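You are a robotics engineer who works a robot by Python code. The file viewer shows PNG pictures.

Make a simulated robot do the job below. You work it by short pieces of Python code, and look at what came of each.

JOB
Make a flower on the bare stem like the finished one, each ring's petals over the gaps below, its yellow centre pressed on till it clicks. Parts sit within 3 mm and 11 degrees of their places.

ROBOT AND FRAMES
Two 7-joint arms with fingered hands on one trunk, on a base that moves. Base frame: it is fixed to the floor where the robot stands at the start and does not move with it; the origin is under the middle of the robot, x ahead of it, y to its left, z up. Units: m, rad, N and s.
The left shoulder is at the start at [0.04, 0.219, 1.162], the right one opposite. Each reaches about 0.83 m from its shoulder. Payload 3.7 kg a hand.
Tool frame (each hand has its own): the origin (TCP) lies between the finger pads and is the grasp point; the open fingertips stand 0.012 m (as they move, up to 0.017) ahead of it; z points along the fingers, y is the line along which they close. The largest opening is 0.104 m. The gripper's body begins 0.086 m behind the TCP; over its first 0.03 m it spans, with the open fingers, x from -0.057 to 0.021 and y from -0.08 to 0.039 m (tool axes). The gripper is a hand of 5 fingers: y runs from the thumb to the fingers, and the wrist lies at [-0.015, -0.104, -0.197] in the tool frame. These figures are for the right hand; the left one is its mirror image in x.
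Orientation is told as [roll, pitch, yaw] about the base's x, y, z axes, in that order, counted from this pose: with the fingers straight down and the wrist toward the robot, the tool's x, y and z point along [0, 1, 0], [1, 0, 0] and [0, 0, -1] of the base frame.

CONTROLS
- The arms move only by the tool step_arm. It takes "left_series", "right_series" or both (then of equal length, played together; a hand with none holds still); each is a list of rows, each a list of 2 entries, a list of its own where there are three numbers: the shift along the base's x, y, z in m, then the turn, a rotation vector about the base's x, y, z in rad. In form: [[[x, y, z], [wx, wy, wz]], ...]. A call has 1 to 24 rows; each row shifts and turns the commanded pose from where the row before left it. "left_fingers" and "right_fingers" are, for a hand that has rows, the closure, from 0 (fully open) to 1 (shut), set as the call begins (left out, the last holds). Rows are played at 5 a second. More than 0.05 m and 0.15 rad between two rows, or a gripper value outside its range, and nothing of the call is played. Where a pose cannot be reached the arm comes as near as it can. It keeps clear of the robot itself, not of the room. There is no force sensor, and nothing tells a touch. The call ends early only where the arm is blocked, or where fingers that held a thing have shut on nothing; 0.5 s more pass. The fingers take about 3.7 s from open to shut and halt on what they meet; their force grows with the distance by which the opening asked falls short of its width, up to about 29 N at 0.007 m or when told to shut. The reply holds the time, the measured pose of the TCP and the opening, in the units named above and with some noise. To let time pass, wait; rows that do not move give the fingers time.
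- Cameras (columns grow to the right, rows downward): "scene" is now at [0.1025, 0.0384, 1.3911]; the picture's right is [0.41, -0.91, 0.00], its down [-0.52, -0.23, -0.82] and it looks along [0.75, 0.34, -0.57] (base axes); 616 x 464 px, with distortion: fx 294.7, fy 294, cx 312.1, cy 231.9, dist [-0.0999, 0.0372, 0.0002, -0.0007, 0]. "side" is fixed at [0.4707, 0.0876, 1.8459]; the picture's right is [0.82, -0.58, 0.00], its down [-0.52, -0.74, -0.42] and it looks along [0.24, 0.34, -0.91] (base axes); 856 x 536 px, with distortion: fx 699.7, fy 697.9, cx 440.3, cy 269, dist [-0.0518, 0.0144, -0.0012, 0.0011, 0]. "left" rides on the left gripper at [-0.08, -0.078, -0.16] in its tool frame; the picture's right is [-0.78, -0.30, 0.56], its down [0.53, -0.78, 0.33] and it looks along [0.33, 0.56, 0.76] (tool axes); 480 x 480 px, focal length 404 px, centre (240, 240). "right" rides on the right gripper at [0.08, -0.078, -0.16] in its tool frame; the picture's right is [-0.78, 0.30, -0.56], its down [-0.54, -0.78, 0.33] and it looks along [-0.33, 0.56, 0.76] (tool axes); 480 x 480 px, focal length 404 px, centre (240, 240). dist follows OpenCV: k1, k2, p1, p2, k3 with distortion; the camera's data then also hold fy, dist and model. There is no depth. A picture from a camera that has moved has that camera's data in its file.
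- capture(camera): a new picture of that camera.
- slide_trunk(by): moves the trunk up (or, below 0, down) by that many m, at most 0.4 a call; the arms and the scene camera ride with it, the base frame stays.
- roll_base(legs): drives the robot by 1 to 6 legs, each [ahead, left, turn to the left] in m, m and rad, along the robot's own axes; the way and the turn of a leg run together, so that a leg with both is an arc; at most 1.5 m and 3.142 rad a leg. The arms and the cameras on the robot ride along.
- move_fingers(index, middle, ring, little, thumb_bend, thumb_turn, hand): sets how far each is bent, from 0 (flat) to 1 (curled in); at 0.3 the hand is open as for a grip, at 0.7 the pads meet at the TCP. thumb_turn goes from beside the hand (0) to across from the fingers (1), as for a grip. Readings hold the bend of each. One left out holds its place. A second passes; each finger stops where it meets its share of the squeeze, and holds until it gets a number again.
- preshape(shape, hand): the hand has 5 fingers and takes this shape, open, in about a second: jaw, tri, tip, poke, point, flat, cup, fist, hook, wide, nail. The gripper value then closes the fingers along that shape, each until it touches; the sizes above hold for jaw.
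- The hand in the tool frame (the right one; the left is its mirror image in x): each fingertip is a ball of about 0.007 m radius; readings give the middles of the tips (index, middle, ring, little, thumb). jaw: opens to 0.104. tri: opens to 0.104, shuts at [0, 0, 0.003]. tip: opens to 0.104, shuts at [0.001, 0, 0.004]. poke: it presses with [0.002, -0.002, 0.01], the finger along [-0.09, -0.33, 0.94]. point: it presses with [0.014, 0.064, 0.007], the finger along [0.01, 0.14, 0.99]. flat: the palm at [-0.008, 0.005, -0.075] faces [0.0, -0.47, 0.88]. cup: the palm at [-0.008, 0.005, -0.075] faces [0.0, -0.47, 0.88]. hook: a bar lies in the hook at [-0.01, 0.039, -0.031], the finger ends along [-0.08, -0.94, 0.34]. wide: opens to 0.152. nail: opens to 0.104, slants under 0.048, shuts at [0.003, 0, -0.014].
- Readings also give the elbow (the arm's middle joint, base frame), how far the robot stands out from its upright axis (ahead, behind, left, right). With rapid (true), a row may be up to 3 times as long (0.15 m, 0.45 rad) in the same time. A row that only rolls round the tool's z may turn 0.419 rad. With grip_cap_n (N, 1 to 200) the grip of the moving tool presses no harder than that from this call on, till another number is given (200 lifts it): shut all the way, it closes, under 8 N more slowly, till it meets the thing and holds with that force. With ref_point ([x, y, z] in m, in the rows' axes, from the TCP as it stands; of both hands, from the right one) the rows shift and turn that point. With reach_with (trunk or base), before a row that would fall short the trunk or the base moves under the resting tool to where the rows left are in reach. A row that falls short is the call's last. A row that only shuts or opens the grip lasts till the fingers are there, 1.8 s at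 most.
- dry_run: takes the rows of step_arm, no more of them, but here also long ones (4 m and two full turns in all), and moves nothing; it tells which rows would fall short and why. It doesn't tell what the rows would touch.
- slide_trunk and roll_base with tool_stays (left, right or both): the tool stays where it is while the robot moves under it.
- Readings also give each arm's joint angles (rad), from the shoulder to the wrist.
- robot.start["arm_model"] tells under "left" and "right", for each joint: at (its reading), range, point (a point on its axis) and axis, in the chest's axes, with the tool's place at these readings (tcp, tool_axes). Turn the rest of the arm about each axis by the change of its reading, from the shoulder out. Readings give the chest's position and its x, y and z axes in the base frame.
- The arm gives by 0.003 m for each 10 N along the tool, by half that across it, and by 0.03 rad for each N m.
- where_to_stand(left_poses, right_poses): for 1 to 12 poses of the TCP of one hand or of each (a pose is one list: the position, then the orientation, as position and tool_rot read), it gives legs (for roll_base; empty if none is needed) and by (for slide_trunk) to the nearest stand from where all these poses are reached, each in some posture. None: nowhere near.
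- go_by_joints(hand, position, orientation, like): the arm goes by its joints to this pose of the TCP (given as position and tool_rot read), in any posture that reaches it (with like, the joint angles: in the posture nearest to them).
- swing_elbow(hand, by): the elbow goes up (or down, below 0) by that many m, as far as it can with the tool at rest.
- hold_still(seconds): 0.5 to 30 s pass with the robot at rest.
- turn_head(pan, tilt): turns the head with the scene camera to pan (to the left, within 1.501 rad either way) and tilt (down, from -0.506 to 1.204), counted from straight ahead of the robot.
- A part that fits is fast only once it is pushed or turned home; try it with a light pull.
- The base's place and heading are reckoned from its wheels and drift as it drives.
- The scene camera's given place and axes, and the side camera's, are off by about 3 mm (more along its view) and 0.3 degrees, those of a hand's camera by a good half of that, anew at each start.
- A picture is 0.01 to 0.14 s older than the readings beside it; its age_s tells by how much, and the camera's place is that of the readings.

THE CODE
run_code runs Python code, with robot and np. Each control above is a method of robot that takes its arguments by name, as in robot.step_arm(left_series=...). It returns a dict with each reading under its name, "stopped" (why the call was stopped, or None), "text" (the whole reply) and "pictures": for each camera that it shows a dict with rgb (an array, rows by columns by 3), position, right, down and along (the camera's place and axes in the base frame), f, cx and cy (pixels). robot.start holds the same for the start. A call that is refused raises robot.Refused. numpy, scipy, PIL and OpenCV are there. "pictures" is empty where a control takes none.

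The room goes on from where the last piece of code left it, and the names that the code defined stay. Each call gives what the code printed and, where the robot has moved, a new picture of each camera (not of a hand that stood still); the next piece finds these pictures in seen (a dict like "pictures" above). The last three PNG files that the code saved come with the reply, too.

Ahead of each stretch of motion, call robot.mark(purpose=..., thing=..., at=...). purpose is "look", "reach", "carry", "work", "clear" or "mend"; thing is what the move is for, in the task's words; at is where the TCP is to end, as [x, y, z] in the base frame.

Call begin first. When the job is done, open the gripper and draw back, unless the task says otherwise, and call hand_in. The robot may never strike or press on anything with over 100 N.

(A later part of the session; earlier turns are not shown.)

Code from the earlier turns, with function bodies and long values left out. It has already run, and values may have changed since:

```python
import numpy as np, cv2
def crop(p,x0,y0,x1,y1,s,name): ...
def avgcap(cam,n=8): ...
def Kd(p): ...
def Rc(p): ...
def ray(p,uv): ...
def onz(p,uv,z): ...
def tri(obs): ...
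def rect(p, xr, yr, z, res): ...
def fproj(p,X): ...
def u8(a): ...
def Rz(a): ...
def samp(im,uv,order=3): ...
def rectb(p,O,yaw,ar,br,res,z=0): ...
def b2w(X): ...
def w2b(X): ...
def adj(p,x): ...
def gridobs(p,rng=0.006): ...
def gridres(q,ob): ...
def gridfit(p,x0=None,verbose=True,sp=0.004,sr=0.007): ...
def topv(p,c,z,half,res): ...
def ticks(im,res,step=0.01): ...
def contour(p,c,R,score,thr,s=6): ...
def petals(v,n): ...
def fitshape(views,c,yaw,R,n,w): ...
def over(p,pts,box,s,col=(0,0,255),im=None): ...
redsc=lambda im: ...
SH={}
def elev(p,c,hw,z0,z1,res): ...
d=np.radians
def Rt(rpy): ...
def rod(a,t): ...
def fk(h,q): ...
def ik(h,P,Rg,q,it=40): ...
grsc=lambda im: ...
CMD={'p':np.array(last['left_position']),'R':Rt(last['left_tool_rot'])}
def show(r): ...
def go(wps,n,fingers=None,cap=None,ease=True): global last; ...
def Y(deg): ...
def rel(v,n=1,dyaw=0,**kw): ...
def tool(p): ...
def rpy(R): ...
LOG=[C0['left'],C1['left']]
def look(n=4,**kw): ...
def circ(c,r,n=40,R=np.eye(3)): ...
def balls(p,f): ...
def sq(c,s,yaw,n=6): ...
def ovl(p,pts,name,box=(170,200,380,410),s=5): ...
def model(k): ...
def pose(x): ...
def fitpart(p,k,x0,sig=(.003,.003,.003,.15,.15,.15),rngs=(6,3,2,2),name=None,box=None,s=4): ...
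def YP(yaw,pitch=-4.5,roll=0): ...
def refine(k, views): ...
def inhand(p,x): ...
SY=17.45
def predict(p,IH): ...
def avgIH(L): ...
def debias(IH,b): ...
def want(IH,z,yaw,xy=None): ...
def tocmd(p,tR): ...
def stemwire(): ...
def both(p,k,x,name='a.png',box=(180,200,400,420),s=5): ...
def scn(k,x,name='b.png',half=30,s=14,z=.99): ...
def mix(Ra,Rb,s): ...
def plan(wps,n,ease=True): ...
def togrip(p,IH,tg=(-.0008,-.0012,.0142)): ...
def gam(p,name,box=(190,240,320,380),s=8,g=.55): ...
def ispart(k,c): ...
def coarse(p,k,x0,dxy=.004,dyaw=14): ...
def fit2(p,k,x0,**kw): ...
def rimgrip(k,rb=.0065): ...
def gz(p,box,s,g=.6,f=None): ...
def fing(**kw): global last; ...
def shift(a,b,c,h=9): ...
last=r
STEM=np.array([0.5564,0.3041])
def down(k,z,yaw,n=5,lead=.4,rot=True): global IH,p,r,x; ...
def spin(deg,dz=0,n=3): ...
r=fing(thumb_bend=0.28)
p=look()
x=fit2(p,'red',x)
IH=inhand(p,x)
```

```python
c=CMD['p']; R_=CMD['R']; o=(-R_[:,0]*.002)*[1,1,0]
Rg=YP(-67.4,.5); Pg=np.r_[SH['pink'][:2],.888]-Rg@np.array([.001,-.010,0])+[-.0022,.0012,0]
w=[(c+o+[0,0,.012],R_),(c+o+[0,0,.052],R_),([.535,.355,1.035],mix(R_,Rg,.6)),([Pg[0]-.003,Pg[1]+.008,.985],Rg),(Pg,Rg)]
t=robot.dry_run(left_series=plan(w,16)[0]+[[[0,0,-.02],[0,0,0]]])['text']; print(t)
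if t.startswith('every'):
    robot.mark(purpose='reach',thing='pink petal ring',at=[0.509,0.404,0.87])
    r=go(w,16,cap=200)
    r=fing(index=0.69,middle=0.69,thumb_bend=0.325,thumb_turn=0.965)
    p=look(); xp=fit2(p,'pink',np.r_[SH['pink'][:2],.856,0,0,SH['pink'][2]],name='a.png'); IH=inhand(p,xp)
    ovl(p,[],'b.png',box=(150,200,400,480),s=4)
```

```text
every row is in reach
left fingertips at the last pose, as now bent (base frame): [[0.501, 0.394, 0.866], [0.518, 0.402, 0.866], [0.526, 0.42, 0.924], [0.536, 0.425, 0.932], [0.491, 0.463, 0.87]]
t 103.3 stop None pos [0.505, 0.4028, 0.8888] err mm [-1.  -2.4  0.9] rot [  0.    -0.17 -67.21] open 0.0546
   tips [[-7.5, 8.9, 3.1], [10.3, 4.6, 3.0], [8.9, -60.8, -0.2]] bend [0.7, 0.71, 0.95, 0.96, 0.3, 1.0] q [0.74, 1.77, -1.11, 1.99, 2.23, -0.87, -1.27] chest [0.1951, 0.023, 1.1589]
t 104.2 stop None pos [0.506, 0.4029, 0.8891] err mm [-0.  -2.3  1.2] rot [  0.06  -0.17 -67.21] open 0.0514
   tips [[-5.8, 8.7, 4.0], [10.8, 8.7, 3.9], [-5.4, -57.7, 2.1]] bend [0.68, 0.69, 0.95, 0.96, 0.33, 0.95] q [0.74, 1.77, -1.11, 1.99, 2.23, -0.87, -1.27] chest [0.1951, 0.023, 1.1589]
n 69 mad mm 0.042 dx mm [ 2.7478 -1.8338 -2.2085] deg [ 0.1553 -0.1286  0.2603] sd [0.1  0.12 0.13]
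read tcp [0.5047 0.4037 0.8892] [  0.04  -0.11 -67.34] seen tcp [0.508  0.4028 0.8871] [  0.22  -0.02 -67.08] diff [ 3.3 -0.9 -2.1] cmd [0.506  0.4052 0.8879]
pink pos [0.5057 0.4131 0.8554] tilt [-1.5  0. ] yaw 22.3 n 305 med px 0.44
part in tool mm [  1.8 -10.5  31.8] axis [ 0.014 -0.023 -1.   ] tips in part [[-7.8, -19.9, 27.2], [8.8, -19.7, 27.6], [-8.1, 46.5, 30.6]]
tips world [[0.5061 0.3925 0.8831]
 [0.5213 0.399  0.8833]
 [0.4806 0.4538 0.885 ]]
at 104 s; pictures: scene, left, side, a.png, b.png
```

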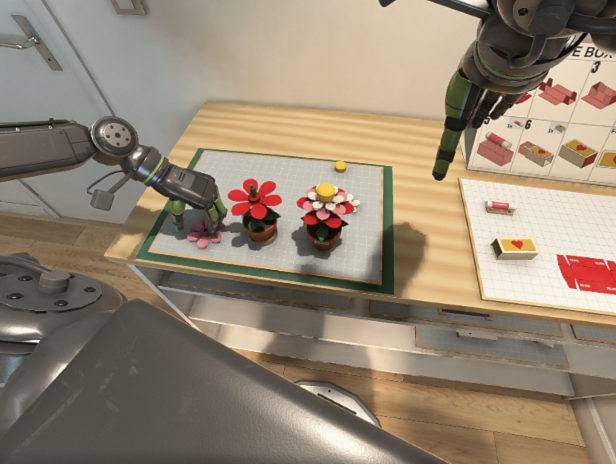

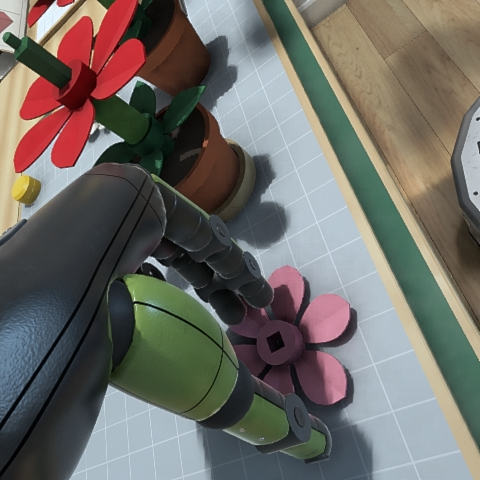

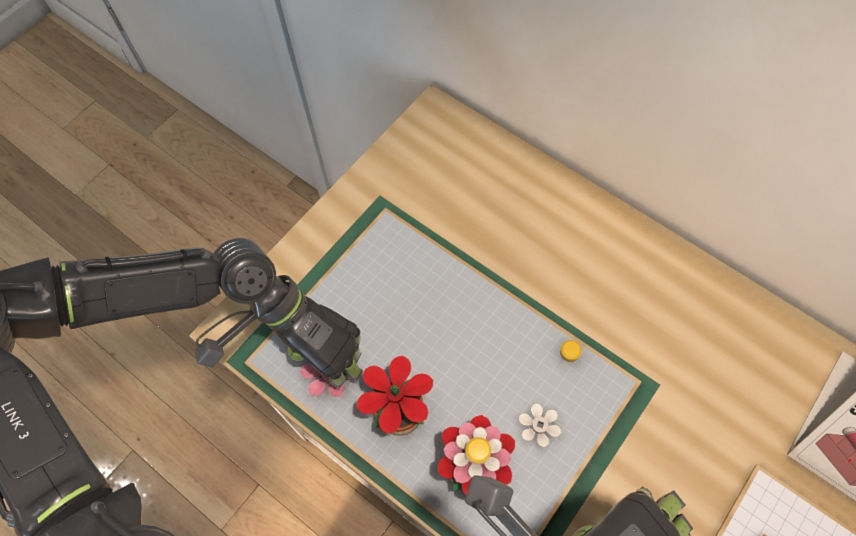

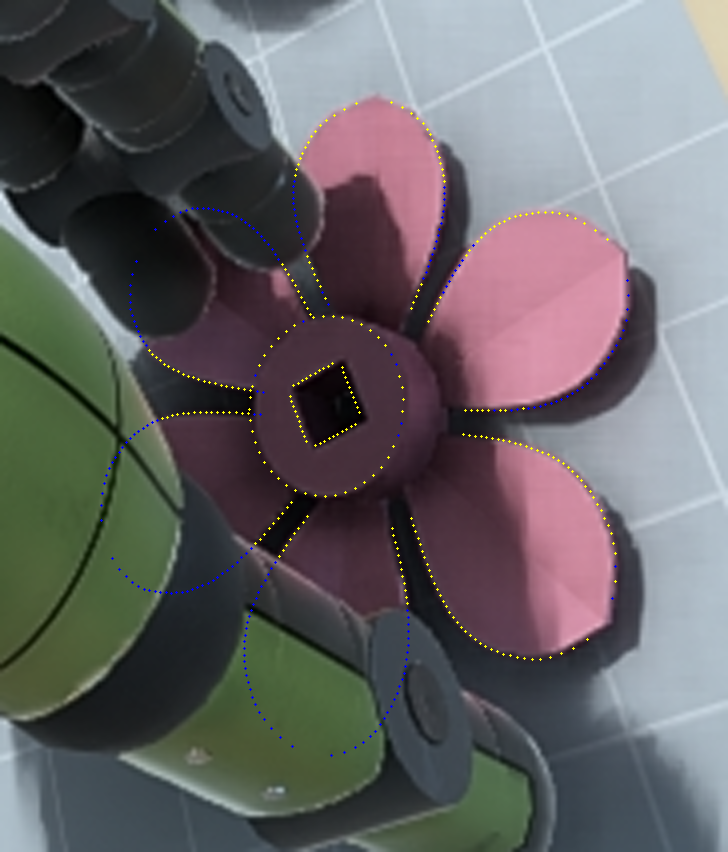

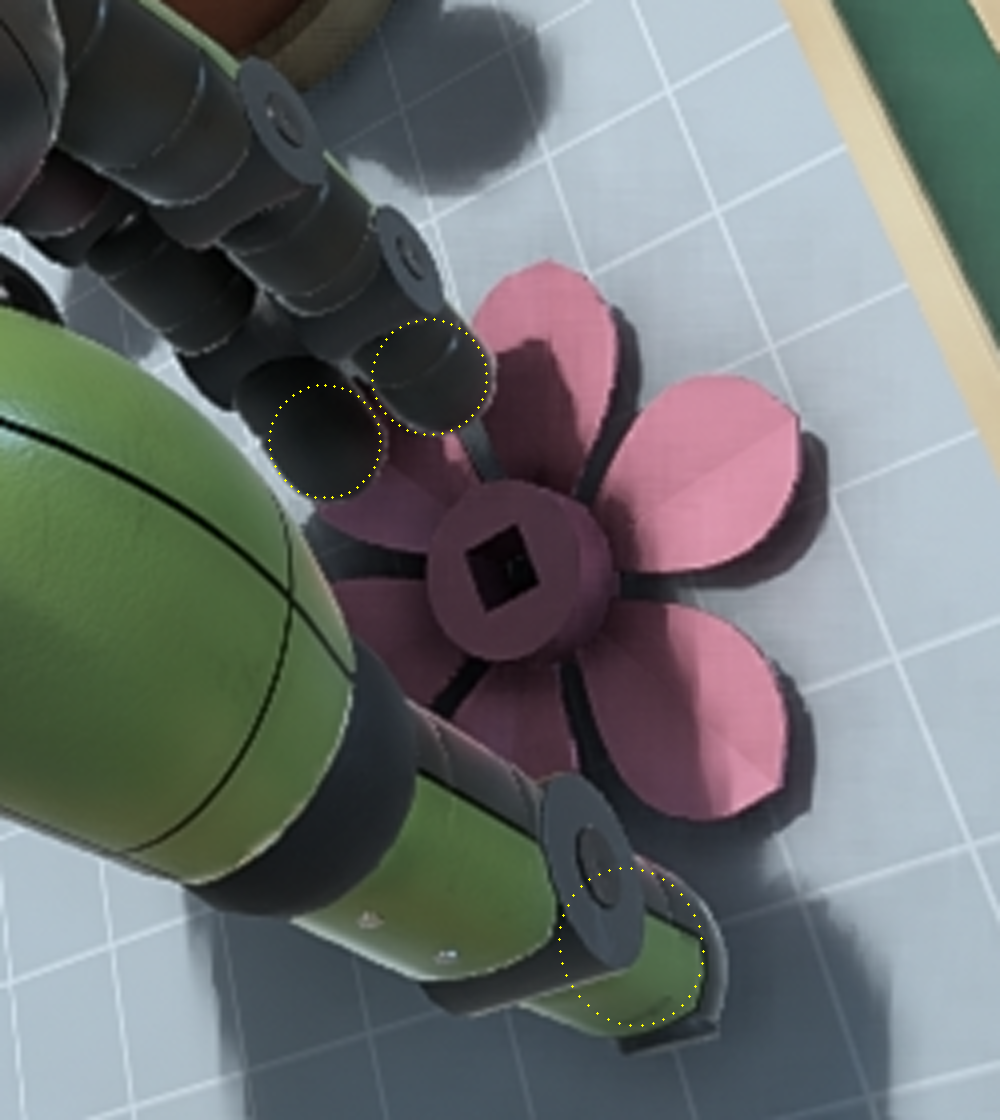

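```python
refine('pink',[LOG[1],p])
r=fing(thumb_bend=0.355,thumb_turn=0.99)
p=look(); xp=fit2(p,'pink',np.r_[SH['pink'][:2],.856,0,0,SH['pink'][2]],name='a.png'); IH=inhand(p,xp)
ovl(p,[],'b.png',box=(150,200,400,480),s=4)
x=fit2(p,'red',np.r_[STEM,.964,0,0,d(105)]); both(p,'red',x,name='c.png',box=(0,0,260,230),s=4); rimgrip('pink',.0078); rimgrip('red',.0078)
```

```text
pink [0.5051 0.4134] 22.679546653412892 [41.2411  4.2591  7.7415 10.2335 11.048   9.0192  4.9156  2.4842  6.0899
  8.2289  7.7249] 0.20096964487887867
t 105.1 stop None pos [0.506, 0.4029, 0.8891] err mm [-0.  -2.3  1.2] rot [  0.06  -0.17 -67.21] open 0.0482
   tips [[-5.8, 8.7, 4.0], [10.8, 8.7, 3.9], [-0.6, -53.2, 2.3]] bend [0.68, 0.69, 0.95, 0.96, 0.33, 0.97] q [0.74, 1.77, -1.11, 1.99, 2.23, -0.87, -1.27] chest [0.1951, 0.023, 1.1589]
n 71 mad mm 0.043 dx mm [ 2.7727 -1.7889 -2.1715] deg [ 0.1526 -0.1257  0.2525] sd [0.1  0.12 0.13]
read tcp [0.5047 0.4037 0.8892] [  0.04  -0.11 -67.33] seen tcp [0.508  0.4028 0.8872] [  0.22  -0.02 -67.08] diff [ 3.3 -0.9 -2.1] cmd [0.506  0.4052 0.8879]
pink pos [0.505  0.4134 0.8559] tilt [-0.4 -0.3] yaw 22.6 n 307 med px 0.28
part in tool mm [  1.2 -11.   31.2] axis [ 0.002 -0.007 -1.   ] tips in part [[-6.9, -19.9, 27.1], [9.7, -19.8, 27.2], [-2.1, 42.0, 29.3]]
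tips world [[0.5061 0.3925 0.8831]
 [0.5214 0.399  0.8833]
 [0.4867 0.4516 0.8848]]
red pos [0.5545 0.3059 0.9633] tilt [-0.2 -0.1] yaw 105.6 n 369 med px 0.58
pink lat 0 ball r 0.037 contact [ 0.0319 -0.0059] z 0.008188917409589462
pink lat 0.0087 ball r 0.043 contact [0.0357 0.0114] z 0.008364208960841061
red lat 0 ball r 0.0431 contact [0.0384 0.0062] z 0.00804677801174738
red lat 0.0087 ball r 0.0505 contact [0.0437 0.0123] z 0.008223146586167008
at 105 s; pictures: scene, left, side, a.png, b.png, c.png
```

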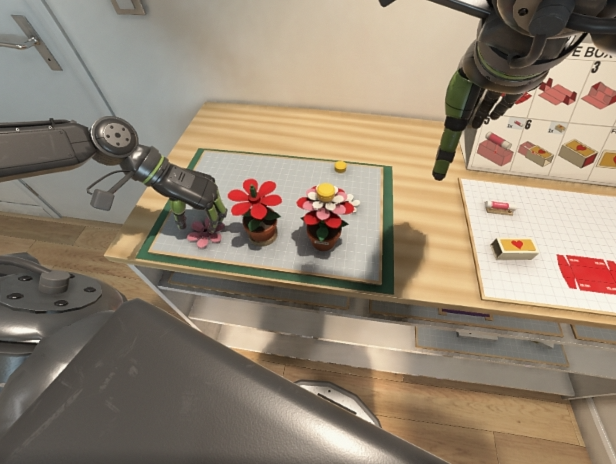

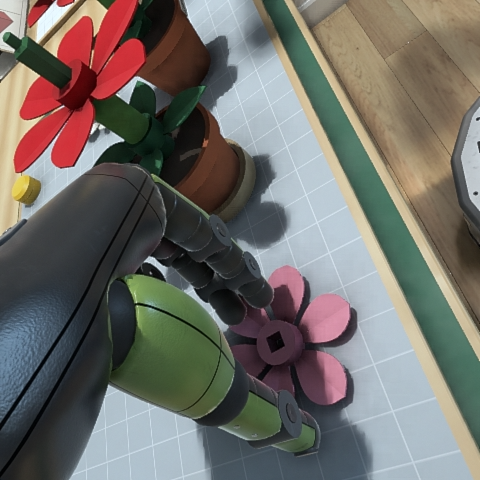

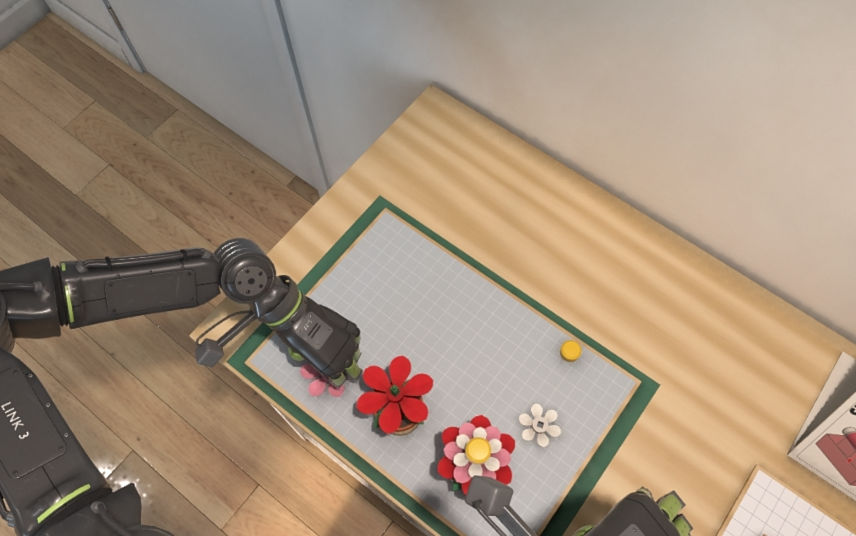

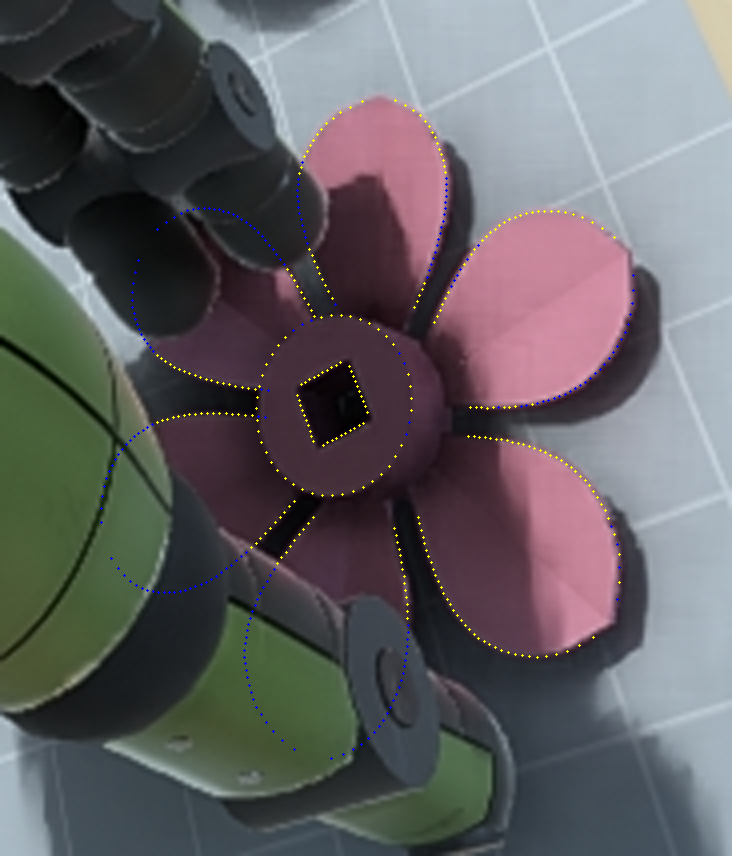

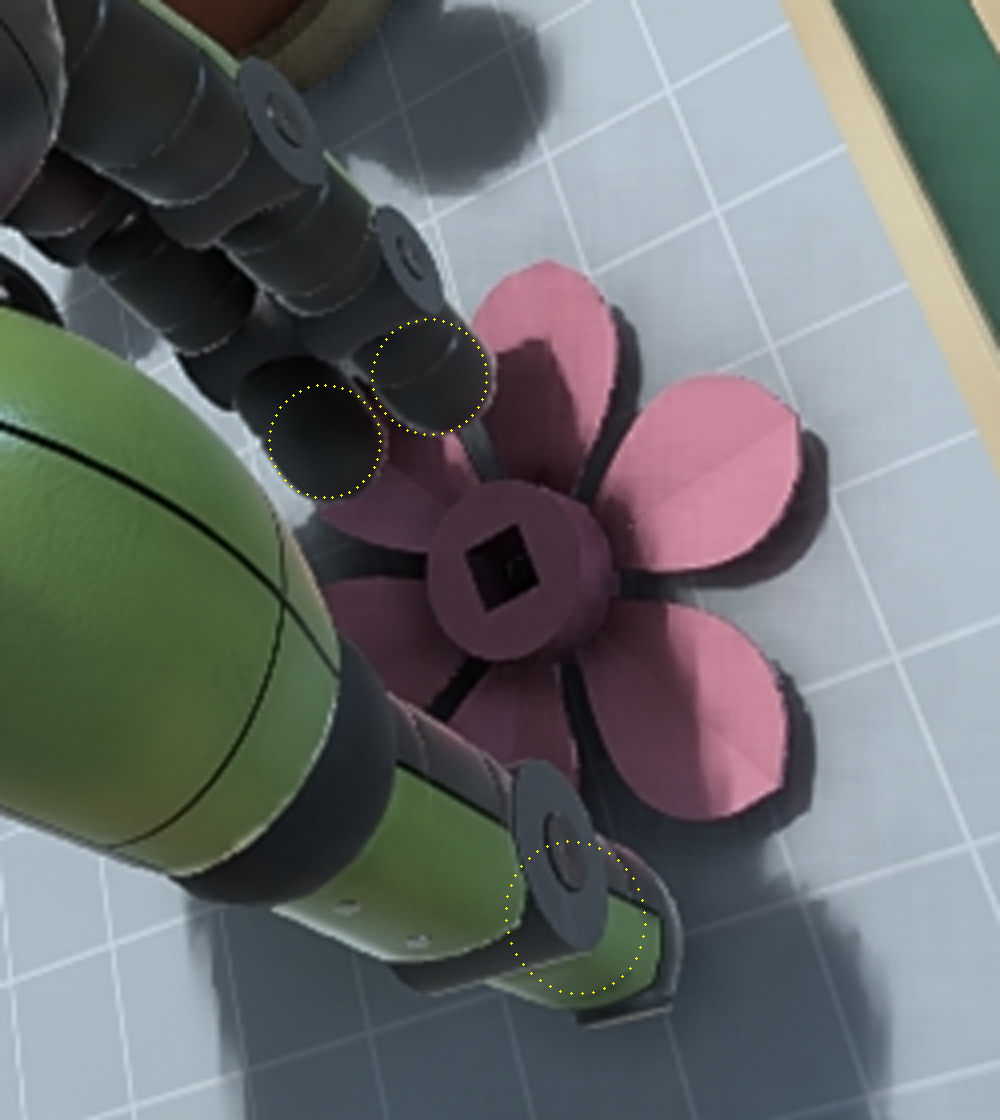

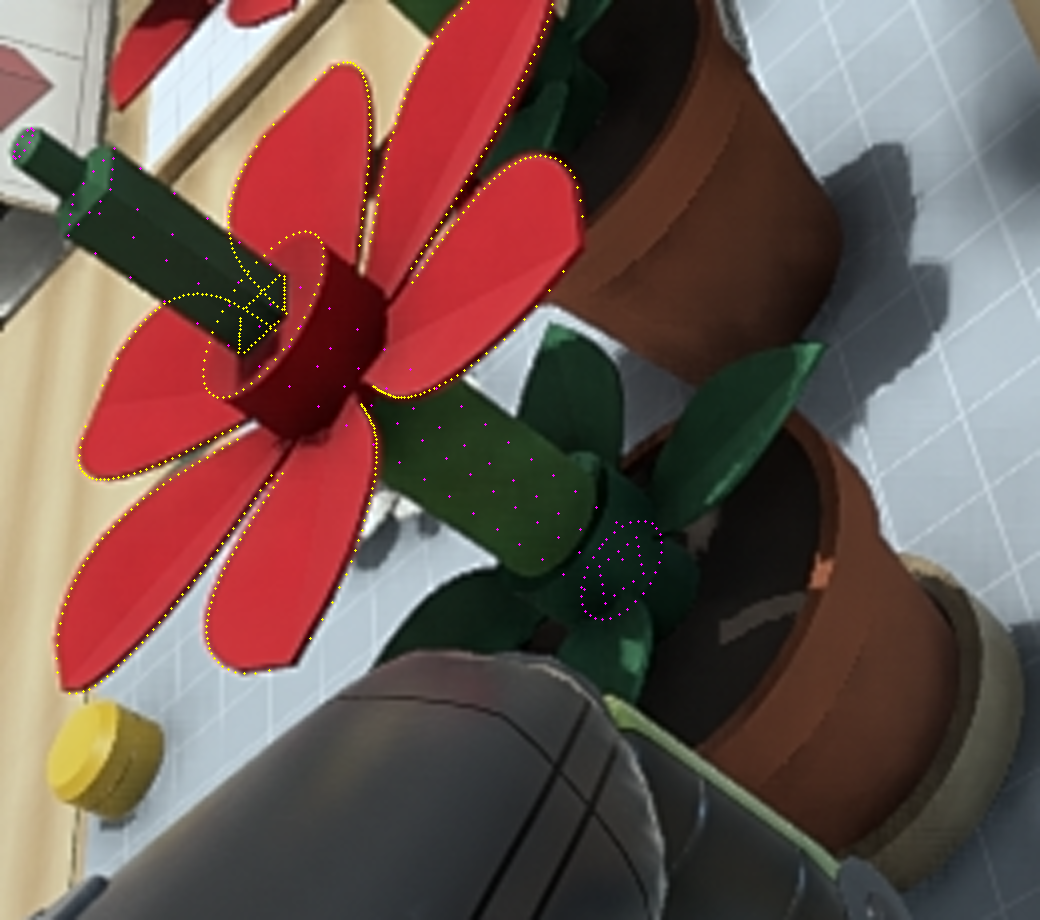

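```python
def fingerpose(c,yaw,pitch,along,h):
    R=YP(yaw,pitch); f=np.array(last['left_fingertips'])[:2].mean(0)+[-.0013,0,0]
    e=np.array([np.cos(d(yaw)),np.sin(d(yaw)),0]); return np.r_[c[:2],.856+h]+e*along-R@f,R
g=tocmd(p,fingerpose(xp,-70.5,4.3,.0205,.0094))
r=go([(g[0]+[0,0,.007],g[1]),g],7,cap=8)
p=look()
x0=xp.copy(); x0[3:5]=d(10)*np.array([np.sin(d(70)),np.cos(d(70))]); x0[2]+=.002
x=fitpart(p,'pink',coarse(p,'pink',x0,dxy=.002,dyaw=6),name='a.png',rngs=(5,3,2,2)); IH=inhand(p,x)
gam(p,'b.png',box=(150,200,400,480),s=4,g=.6)
```

```text
t 107.0 stop None pos [0.5063, 0.4022, 0.874] err mm [ 0.4 -1.8  3.3] rot [ -0.17   4.35 -70.82] open 0.0476
   tips [[-5.8, 8.7, 4.0], [10.8, 8.7, 3.9], [-0.6, -53.2, 2.3]] bend [0.69, 0.69, 0.95, 0.96, 0.33, 0.97] q [0.71, 1.71, -1.07, 1.98, 2.09, -0.92, -1.2] chest [0.1951, 0.0228, 1.1589]
n 70 mad mm 0.035 dx mm [ 2.2983 -1.5751 -1.7514] deg [ 0.1415 -0.0875  0.1103] sd [0.1  0.15 0.14]
read tcp [0.5055 0.4028 0.8726] [ -0.18   4.27 -70.67] seen tcp [0.5081 0.4018 0.8709] [ -0.05   4.37 -70.55] diff [ 2.6 -1.  -1.7] cmd [0.5059 0.404  0.8707]
pink pos [0.5048 0.4131 0.8583] tilt [12.9  4.8] yaw 22.5 n 275 med px 0.34
part in tool mm [  0.7 -10.7  13.5] axis [ 0.004  0.163 -0.987] tips in part [[-7.4, -17.2, 12.5], [9.2, -18.1, 12.6], [1.0, 43.8, 4.1]]
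at 107 s; pictures: scene, left, side, a.png, b.png
```

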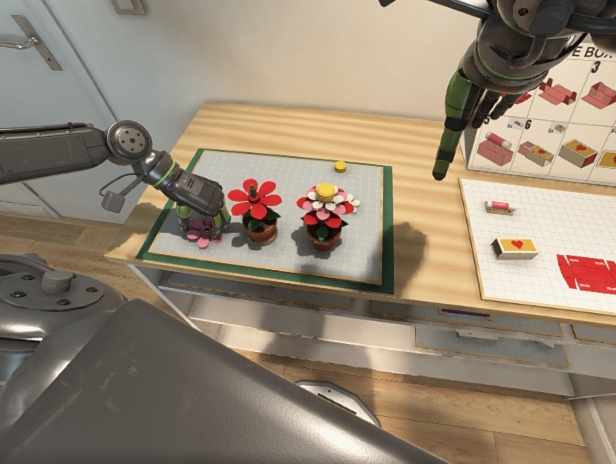

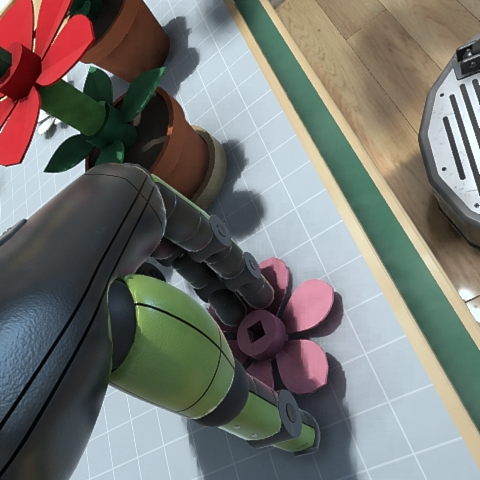

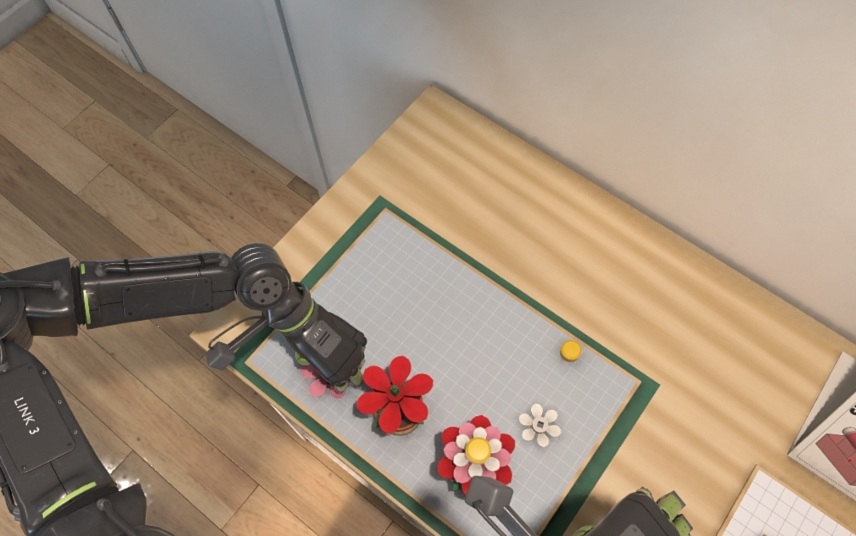

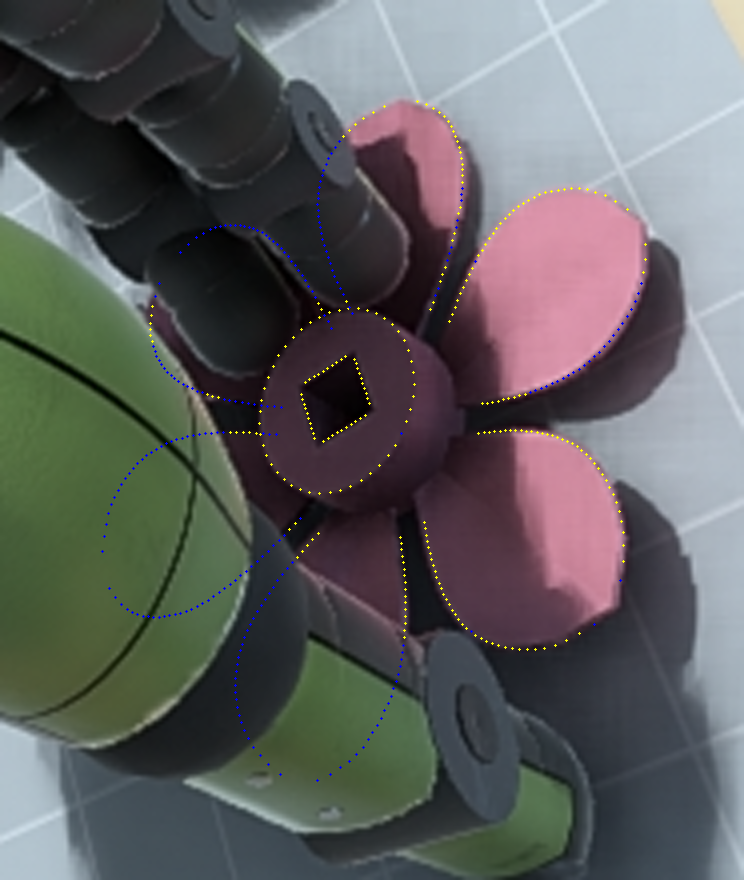

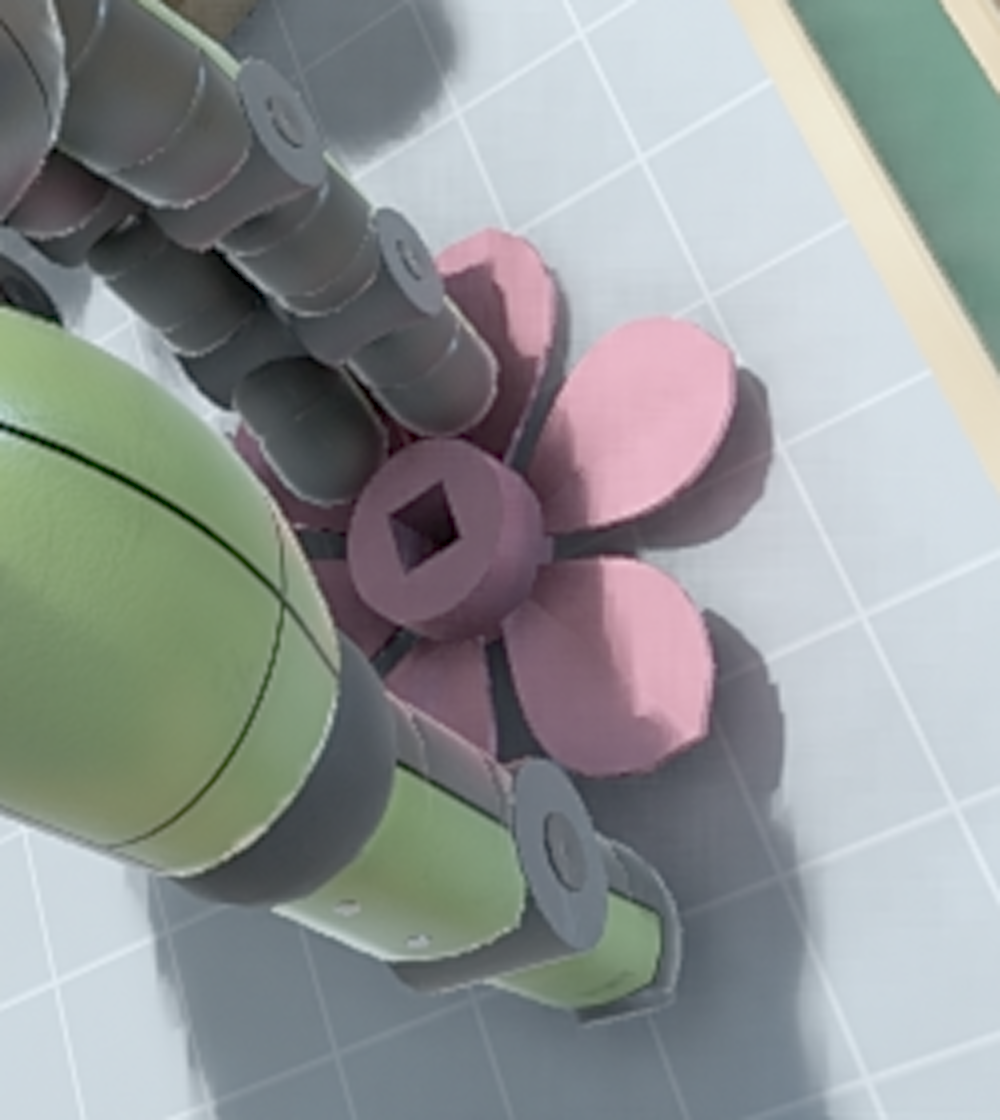

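```python
r=fing(thumb_bend=0.465)
r=robot.hold_still(seconds=0.8); last=r; show(r)
p=look(); x=fit2(p,'pink',x,name='a.png'); IH=inhand(p,x)
gam(p,'b.png',box=(150,200,400,480),s=4,g=.6)
```

```text
t 108.3 stop None pos [0.5063, 0.4025, 0.8742] err mm [ 0.4 -1.5  3.5] rot [ -0.17   4.35 -70.82] open 0.0352
   tips [[-5.8, 8.7, 4.0], [10.8, 8.7, 3.9], [-1.0, -42.0, 2.4]] bend [0.69, 0.69, 0.95, 0.96, 0.5, 0.99] q [0.71, 1.71, -1.07, 1.98, 2.09, -0.92, -1.2] chest [0.195, 0.023, 1.1589]
t 109.1 stop None pos [0.5051, 0.4024, 0.8735] err mm [-0.8 -1.6  2.8] rot [ -0.11   4.35 -70.82] open 0.0353
   tips [[-5.8, 9.7, 5.1], [10.8, 8.7, 3.9], [-2.6, -41.4, 4.2]] bend [0.68, 0.69, 0.95, 0.96, 0.44, 0.99] q [0.71, 1.71, -1.07, 1.98, 2.09, -0.92, -1.2] chest [0.1949, 0.0228, 1.159]
n 72 mad mm 0.044 dx mm [ 3.0486 -1.5487 -2.1101] deg [ 0.2044 -0.1253  0.1272] sd [0.1  0.15 0.15]
read tcp [0.5047 0.4027 0.8736] [ -0.17   4.19 -70.69] seen tcp [0.5082 0.4019 0.8715] [  0.01   4.34 -70.55] diff [ 3.5 -0.7 -2. ] cmd [0.5059 0.404  0.8707]
pink pos [0.5046 0.4113 0.8582] tilt [13.2  6.5] yaw 23.9 n 283 med px 0.38
part in tool mm [-0.2 -8.9 14.1] axis [ 0.03   0.178 -0.984] tips in part [[-7.2, -16.3, 12.0], [9.4, -16.3, 13.5], [0.0, 33.8, 3.9]]
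at 109 s; pictures: scene, left, side, a.png, b.png
```

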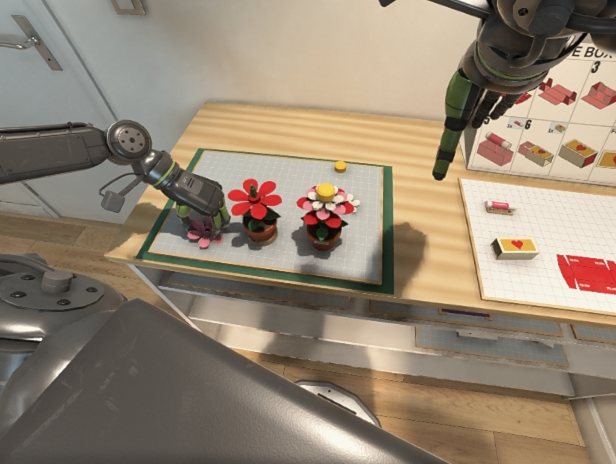

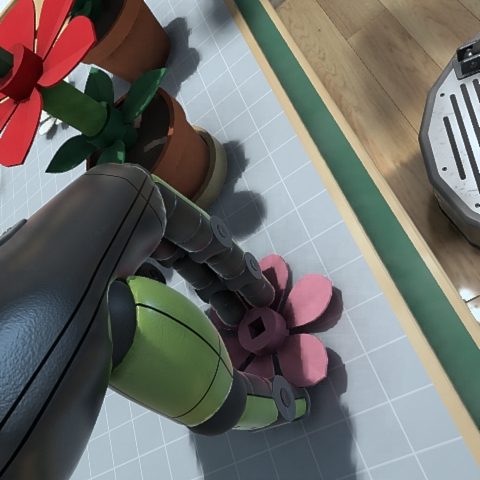

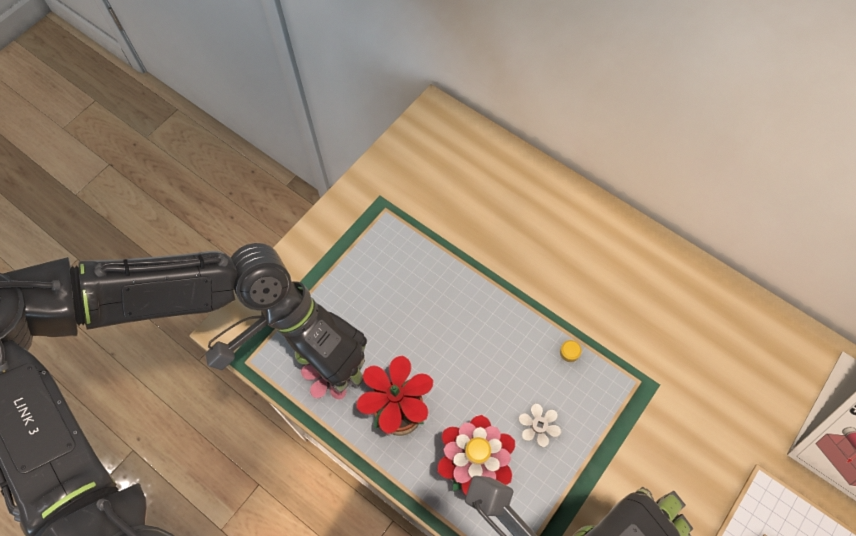

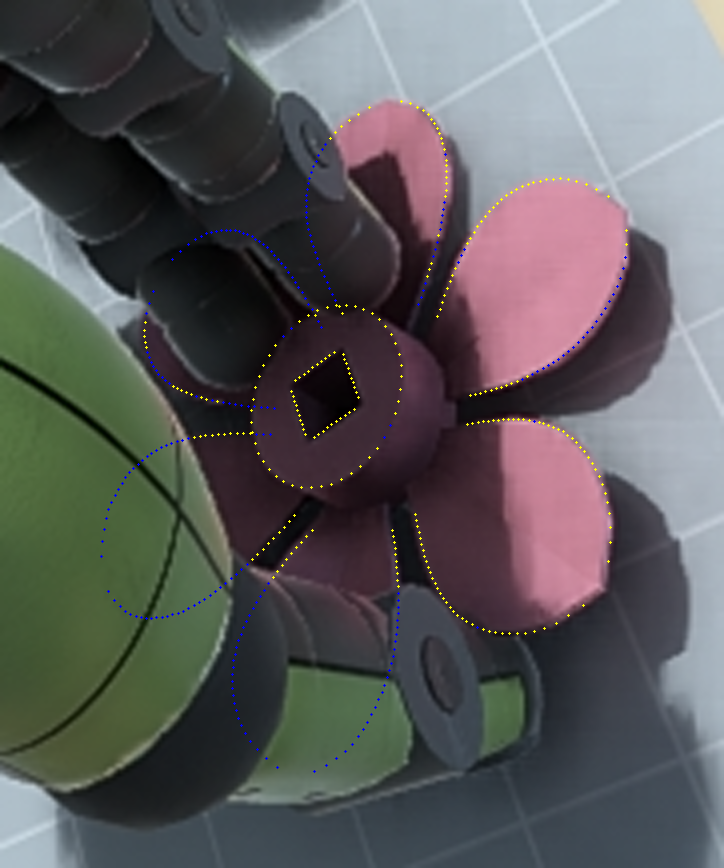

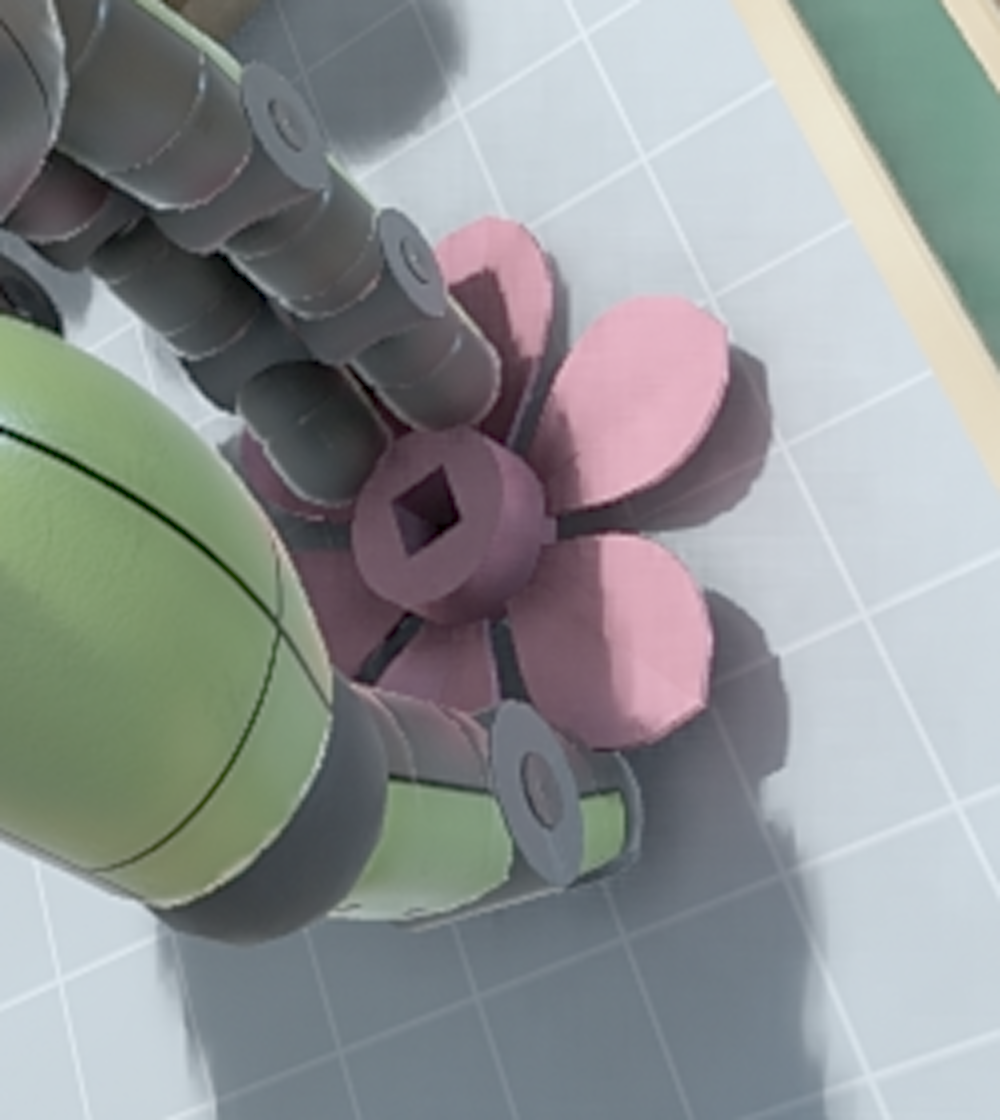

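```python
robot.mark(purpose='carry',thing='pink petal ring',at=[0.558,0.298,0.99])
g=tocmd(p,want(IH,.870,21,xy=x[:2]+[0,.003])); print(g[0],rpy(g[1]))
w=[(CMD['p']+[0,0,.005],CMD['R']),g]
r=go(w,7)
p=look(); x=fit2(p,'pink',predict(p,IH),name='a.png'); IH=inhand(p,x)
gam(p,'b.png',box=(150,200,400,480),s=4,g=.6)
```

```text
[0.5039 0.4102 0.8847] [  1.59  -9.76 -73.82]
t 110.9 stop None pos [0.5045, 0.4096, 0.8863] err mm [ 0.6 -0.6  1.6] rot [  1.6  -10.37 -73.45] open 0.0353
   tips [[-5.8, 9.7, 5.1], [11.0, 9.7, 5.3], [-2.6, -41.4, 4.2]] bend [0.67, 0.68, 0.95, 0.96, 0.44, 0.99] q [0.77, 1.76, -1.22, 1.86, 2.54, -0.95, -1.69] chest [0.1951, 0.023, 1.1589]
n 66 mad mm 0.086 dx mm [ 1.61   -1.8795 -2.2712] deg [ 0.1608 -0.1099  0.2101] sd [0.18 0.11 0.21]
read tcp [0.5041 0.4097 0.8873] [  1.62 -10.28 -73.6 ] seen tcp [0.5062 0.4086 0.885 ] [  1.77 -10.16 -73.41] diff [ 2.2 -1.1 -2.3] cmd [0.5039 0.4102 0.8847]
pink pos [0.5047 0.4142 0.8693] tilt [0.4 0.4] yaw 21.9 n 288 med px 0.28
part in tool mm [-0.3 -8.5 14.4] axis [ 0.035  0.186 -0.982] tips in part [[-7.3, -15.5, 12.4], [9.4, -17.0, 12.7], [0.5, 34.3, 3.9]]
at 111 s; pictures: scene, left, side, a.png, b.png
```

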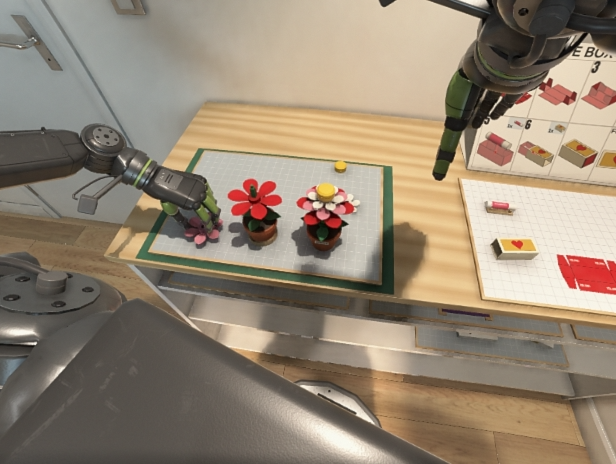

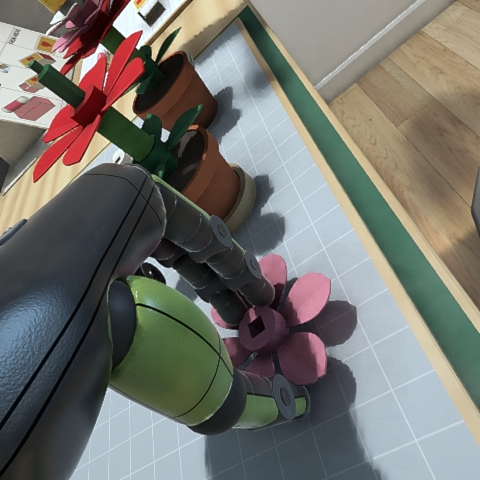

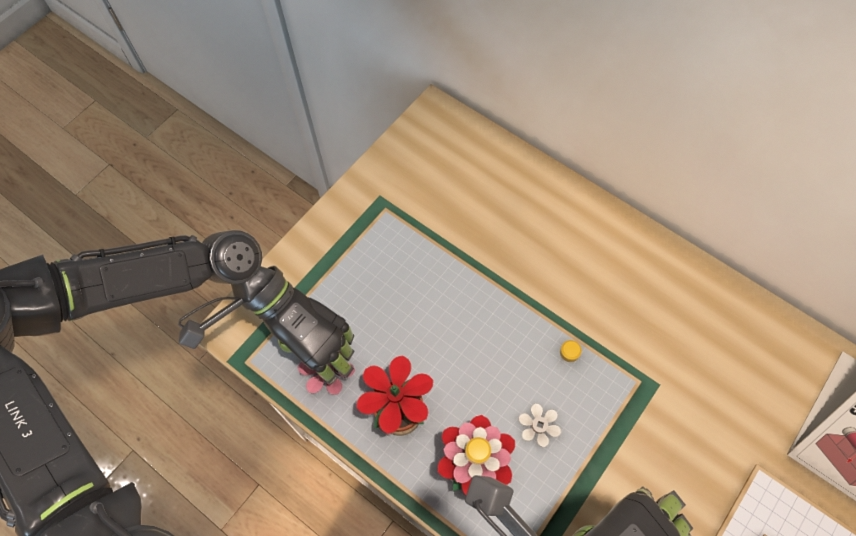

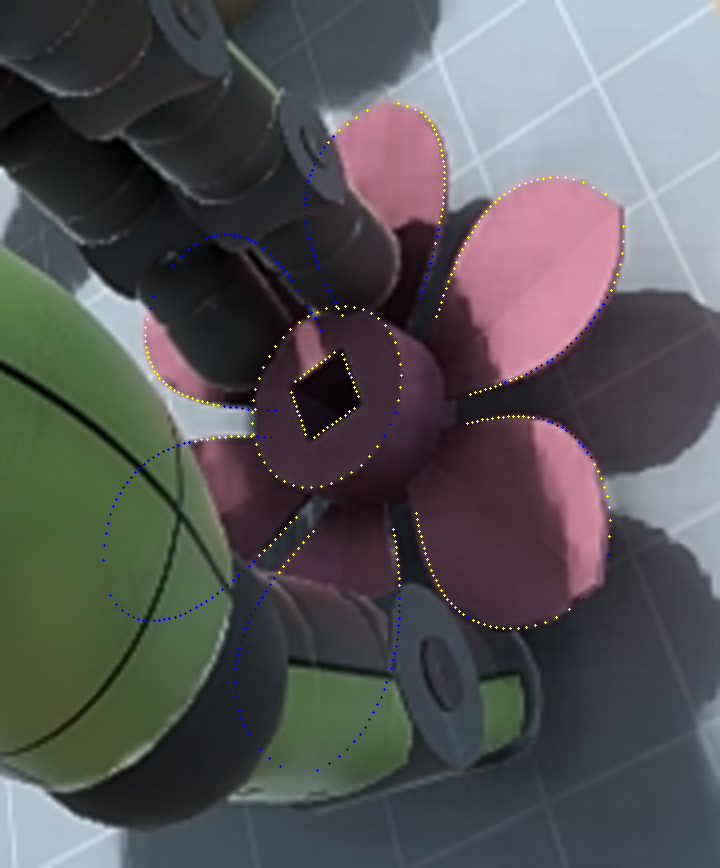

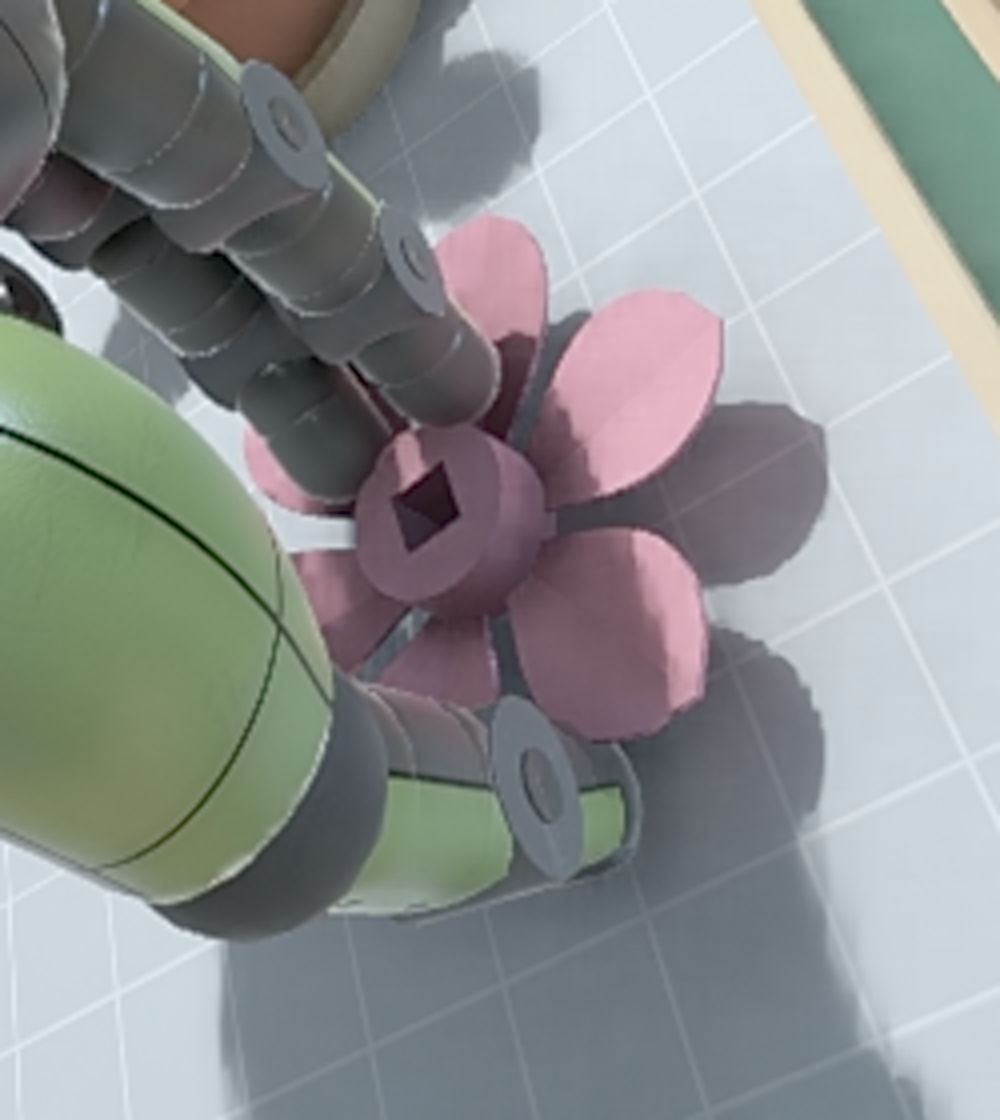

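```python
g=tocmd(p,want(IH,1.011,SY)); print(g[0],rpy(g[1])); c=CMD['p']
w=[(c+[0,0,.10],mix(CMD['R'],g[1],.4)),([.520,.375,1.035],mix(CMD['R'],g[1],.7)),g]
t=robot.dry_run(left_series=plan(w,13)[0]+[[[0,0,-.035],[0,0,0]]])['text']; print(t)
if t.startswith('every'):
    r=go(w,13)
    p=look(); x=fit2(p,'pink',predict(p,IH)); IH=inhand(p,x); both(p,'pink',x,box=(180,220,420,460)); q=scn('pink',x,half=40,s=10)
    xr=fit2(p,'red',np.r_[STEM,.9638,0,0,d(105.5)],sig=(.003,.003,.0005,.02,.02,.1),name='c.png')
```

```text
[0.5551 0.3002 1.0264] [  1.85 -10.3  -78.31]
every row is in reach
left fingertips at the last pose, as now bent (base frame): [[0.551, 0.288, 0.989], [0.568, 0.292, 0.99], [0.574, 0.321, 1.046], [0.584, 0.325, 1.053], [0.545, 0.338, 0.981]]
t 113.8 stop None pos [0.5562, 0.2997, 1.0286] err mm [ 1.1 -0.5  2.2] rot [  1.72 -10.71 -77.75] open 0.0353
   tips [[-5.8, 9.7, 5.1], [11.0, 9.7, 5.3], [-2.6, -41.4, 4.2]] bend [0.67, 0.68, 0.95, 0.96, 0.44, 0.99] q [0.89, 1.5, -0.7, 2.01, 2.24, -1.19, -0.93] chest [0.1955, 0.023, 1.1597]
n 46 mad mm 0.018 dx mm [ 2.2756 -0.4641 -1.9524] deg [-0.0152 -0.0965  0.0883] sd [0.38 0.4  0.42]
read tcp [0.5551 0.2989 1.0281] [  1.8  -10.64 -77.66] seen tcp [0.5578 0.2986 1.0264] [  1.9  -10.68 -77.59] diff [ 2.6 -0.3 -1.8] cmd [0.5551 0.3002 1.0264]
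pink pos [0.5564 0.3044 1.0111] tilt [0.1 0.3] yaw 17.6 n 318 med px 0.34
part in tool mm [-0.5 -8.7 13.9] axis [ 0.038  0.188 -0.981] tips in part [[-7.1, -15.9, 11.9], [9.6, -17.3, 12.3], [0.7, 34.0, 3.3]]
red pos [0.5555 0.3046 0.9638] tilt [-0.5 -0.4] yaw 105.2 n 267 med px 0.35
at 114 s; pictures: scene, left, side, a.png, b.png, c.png
```

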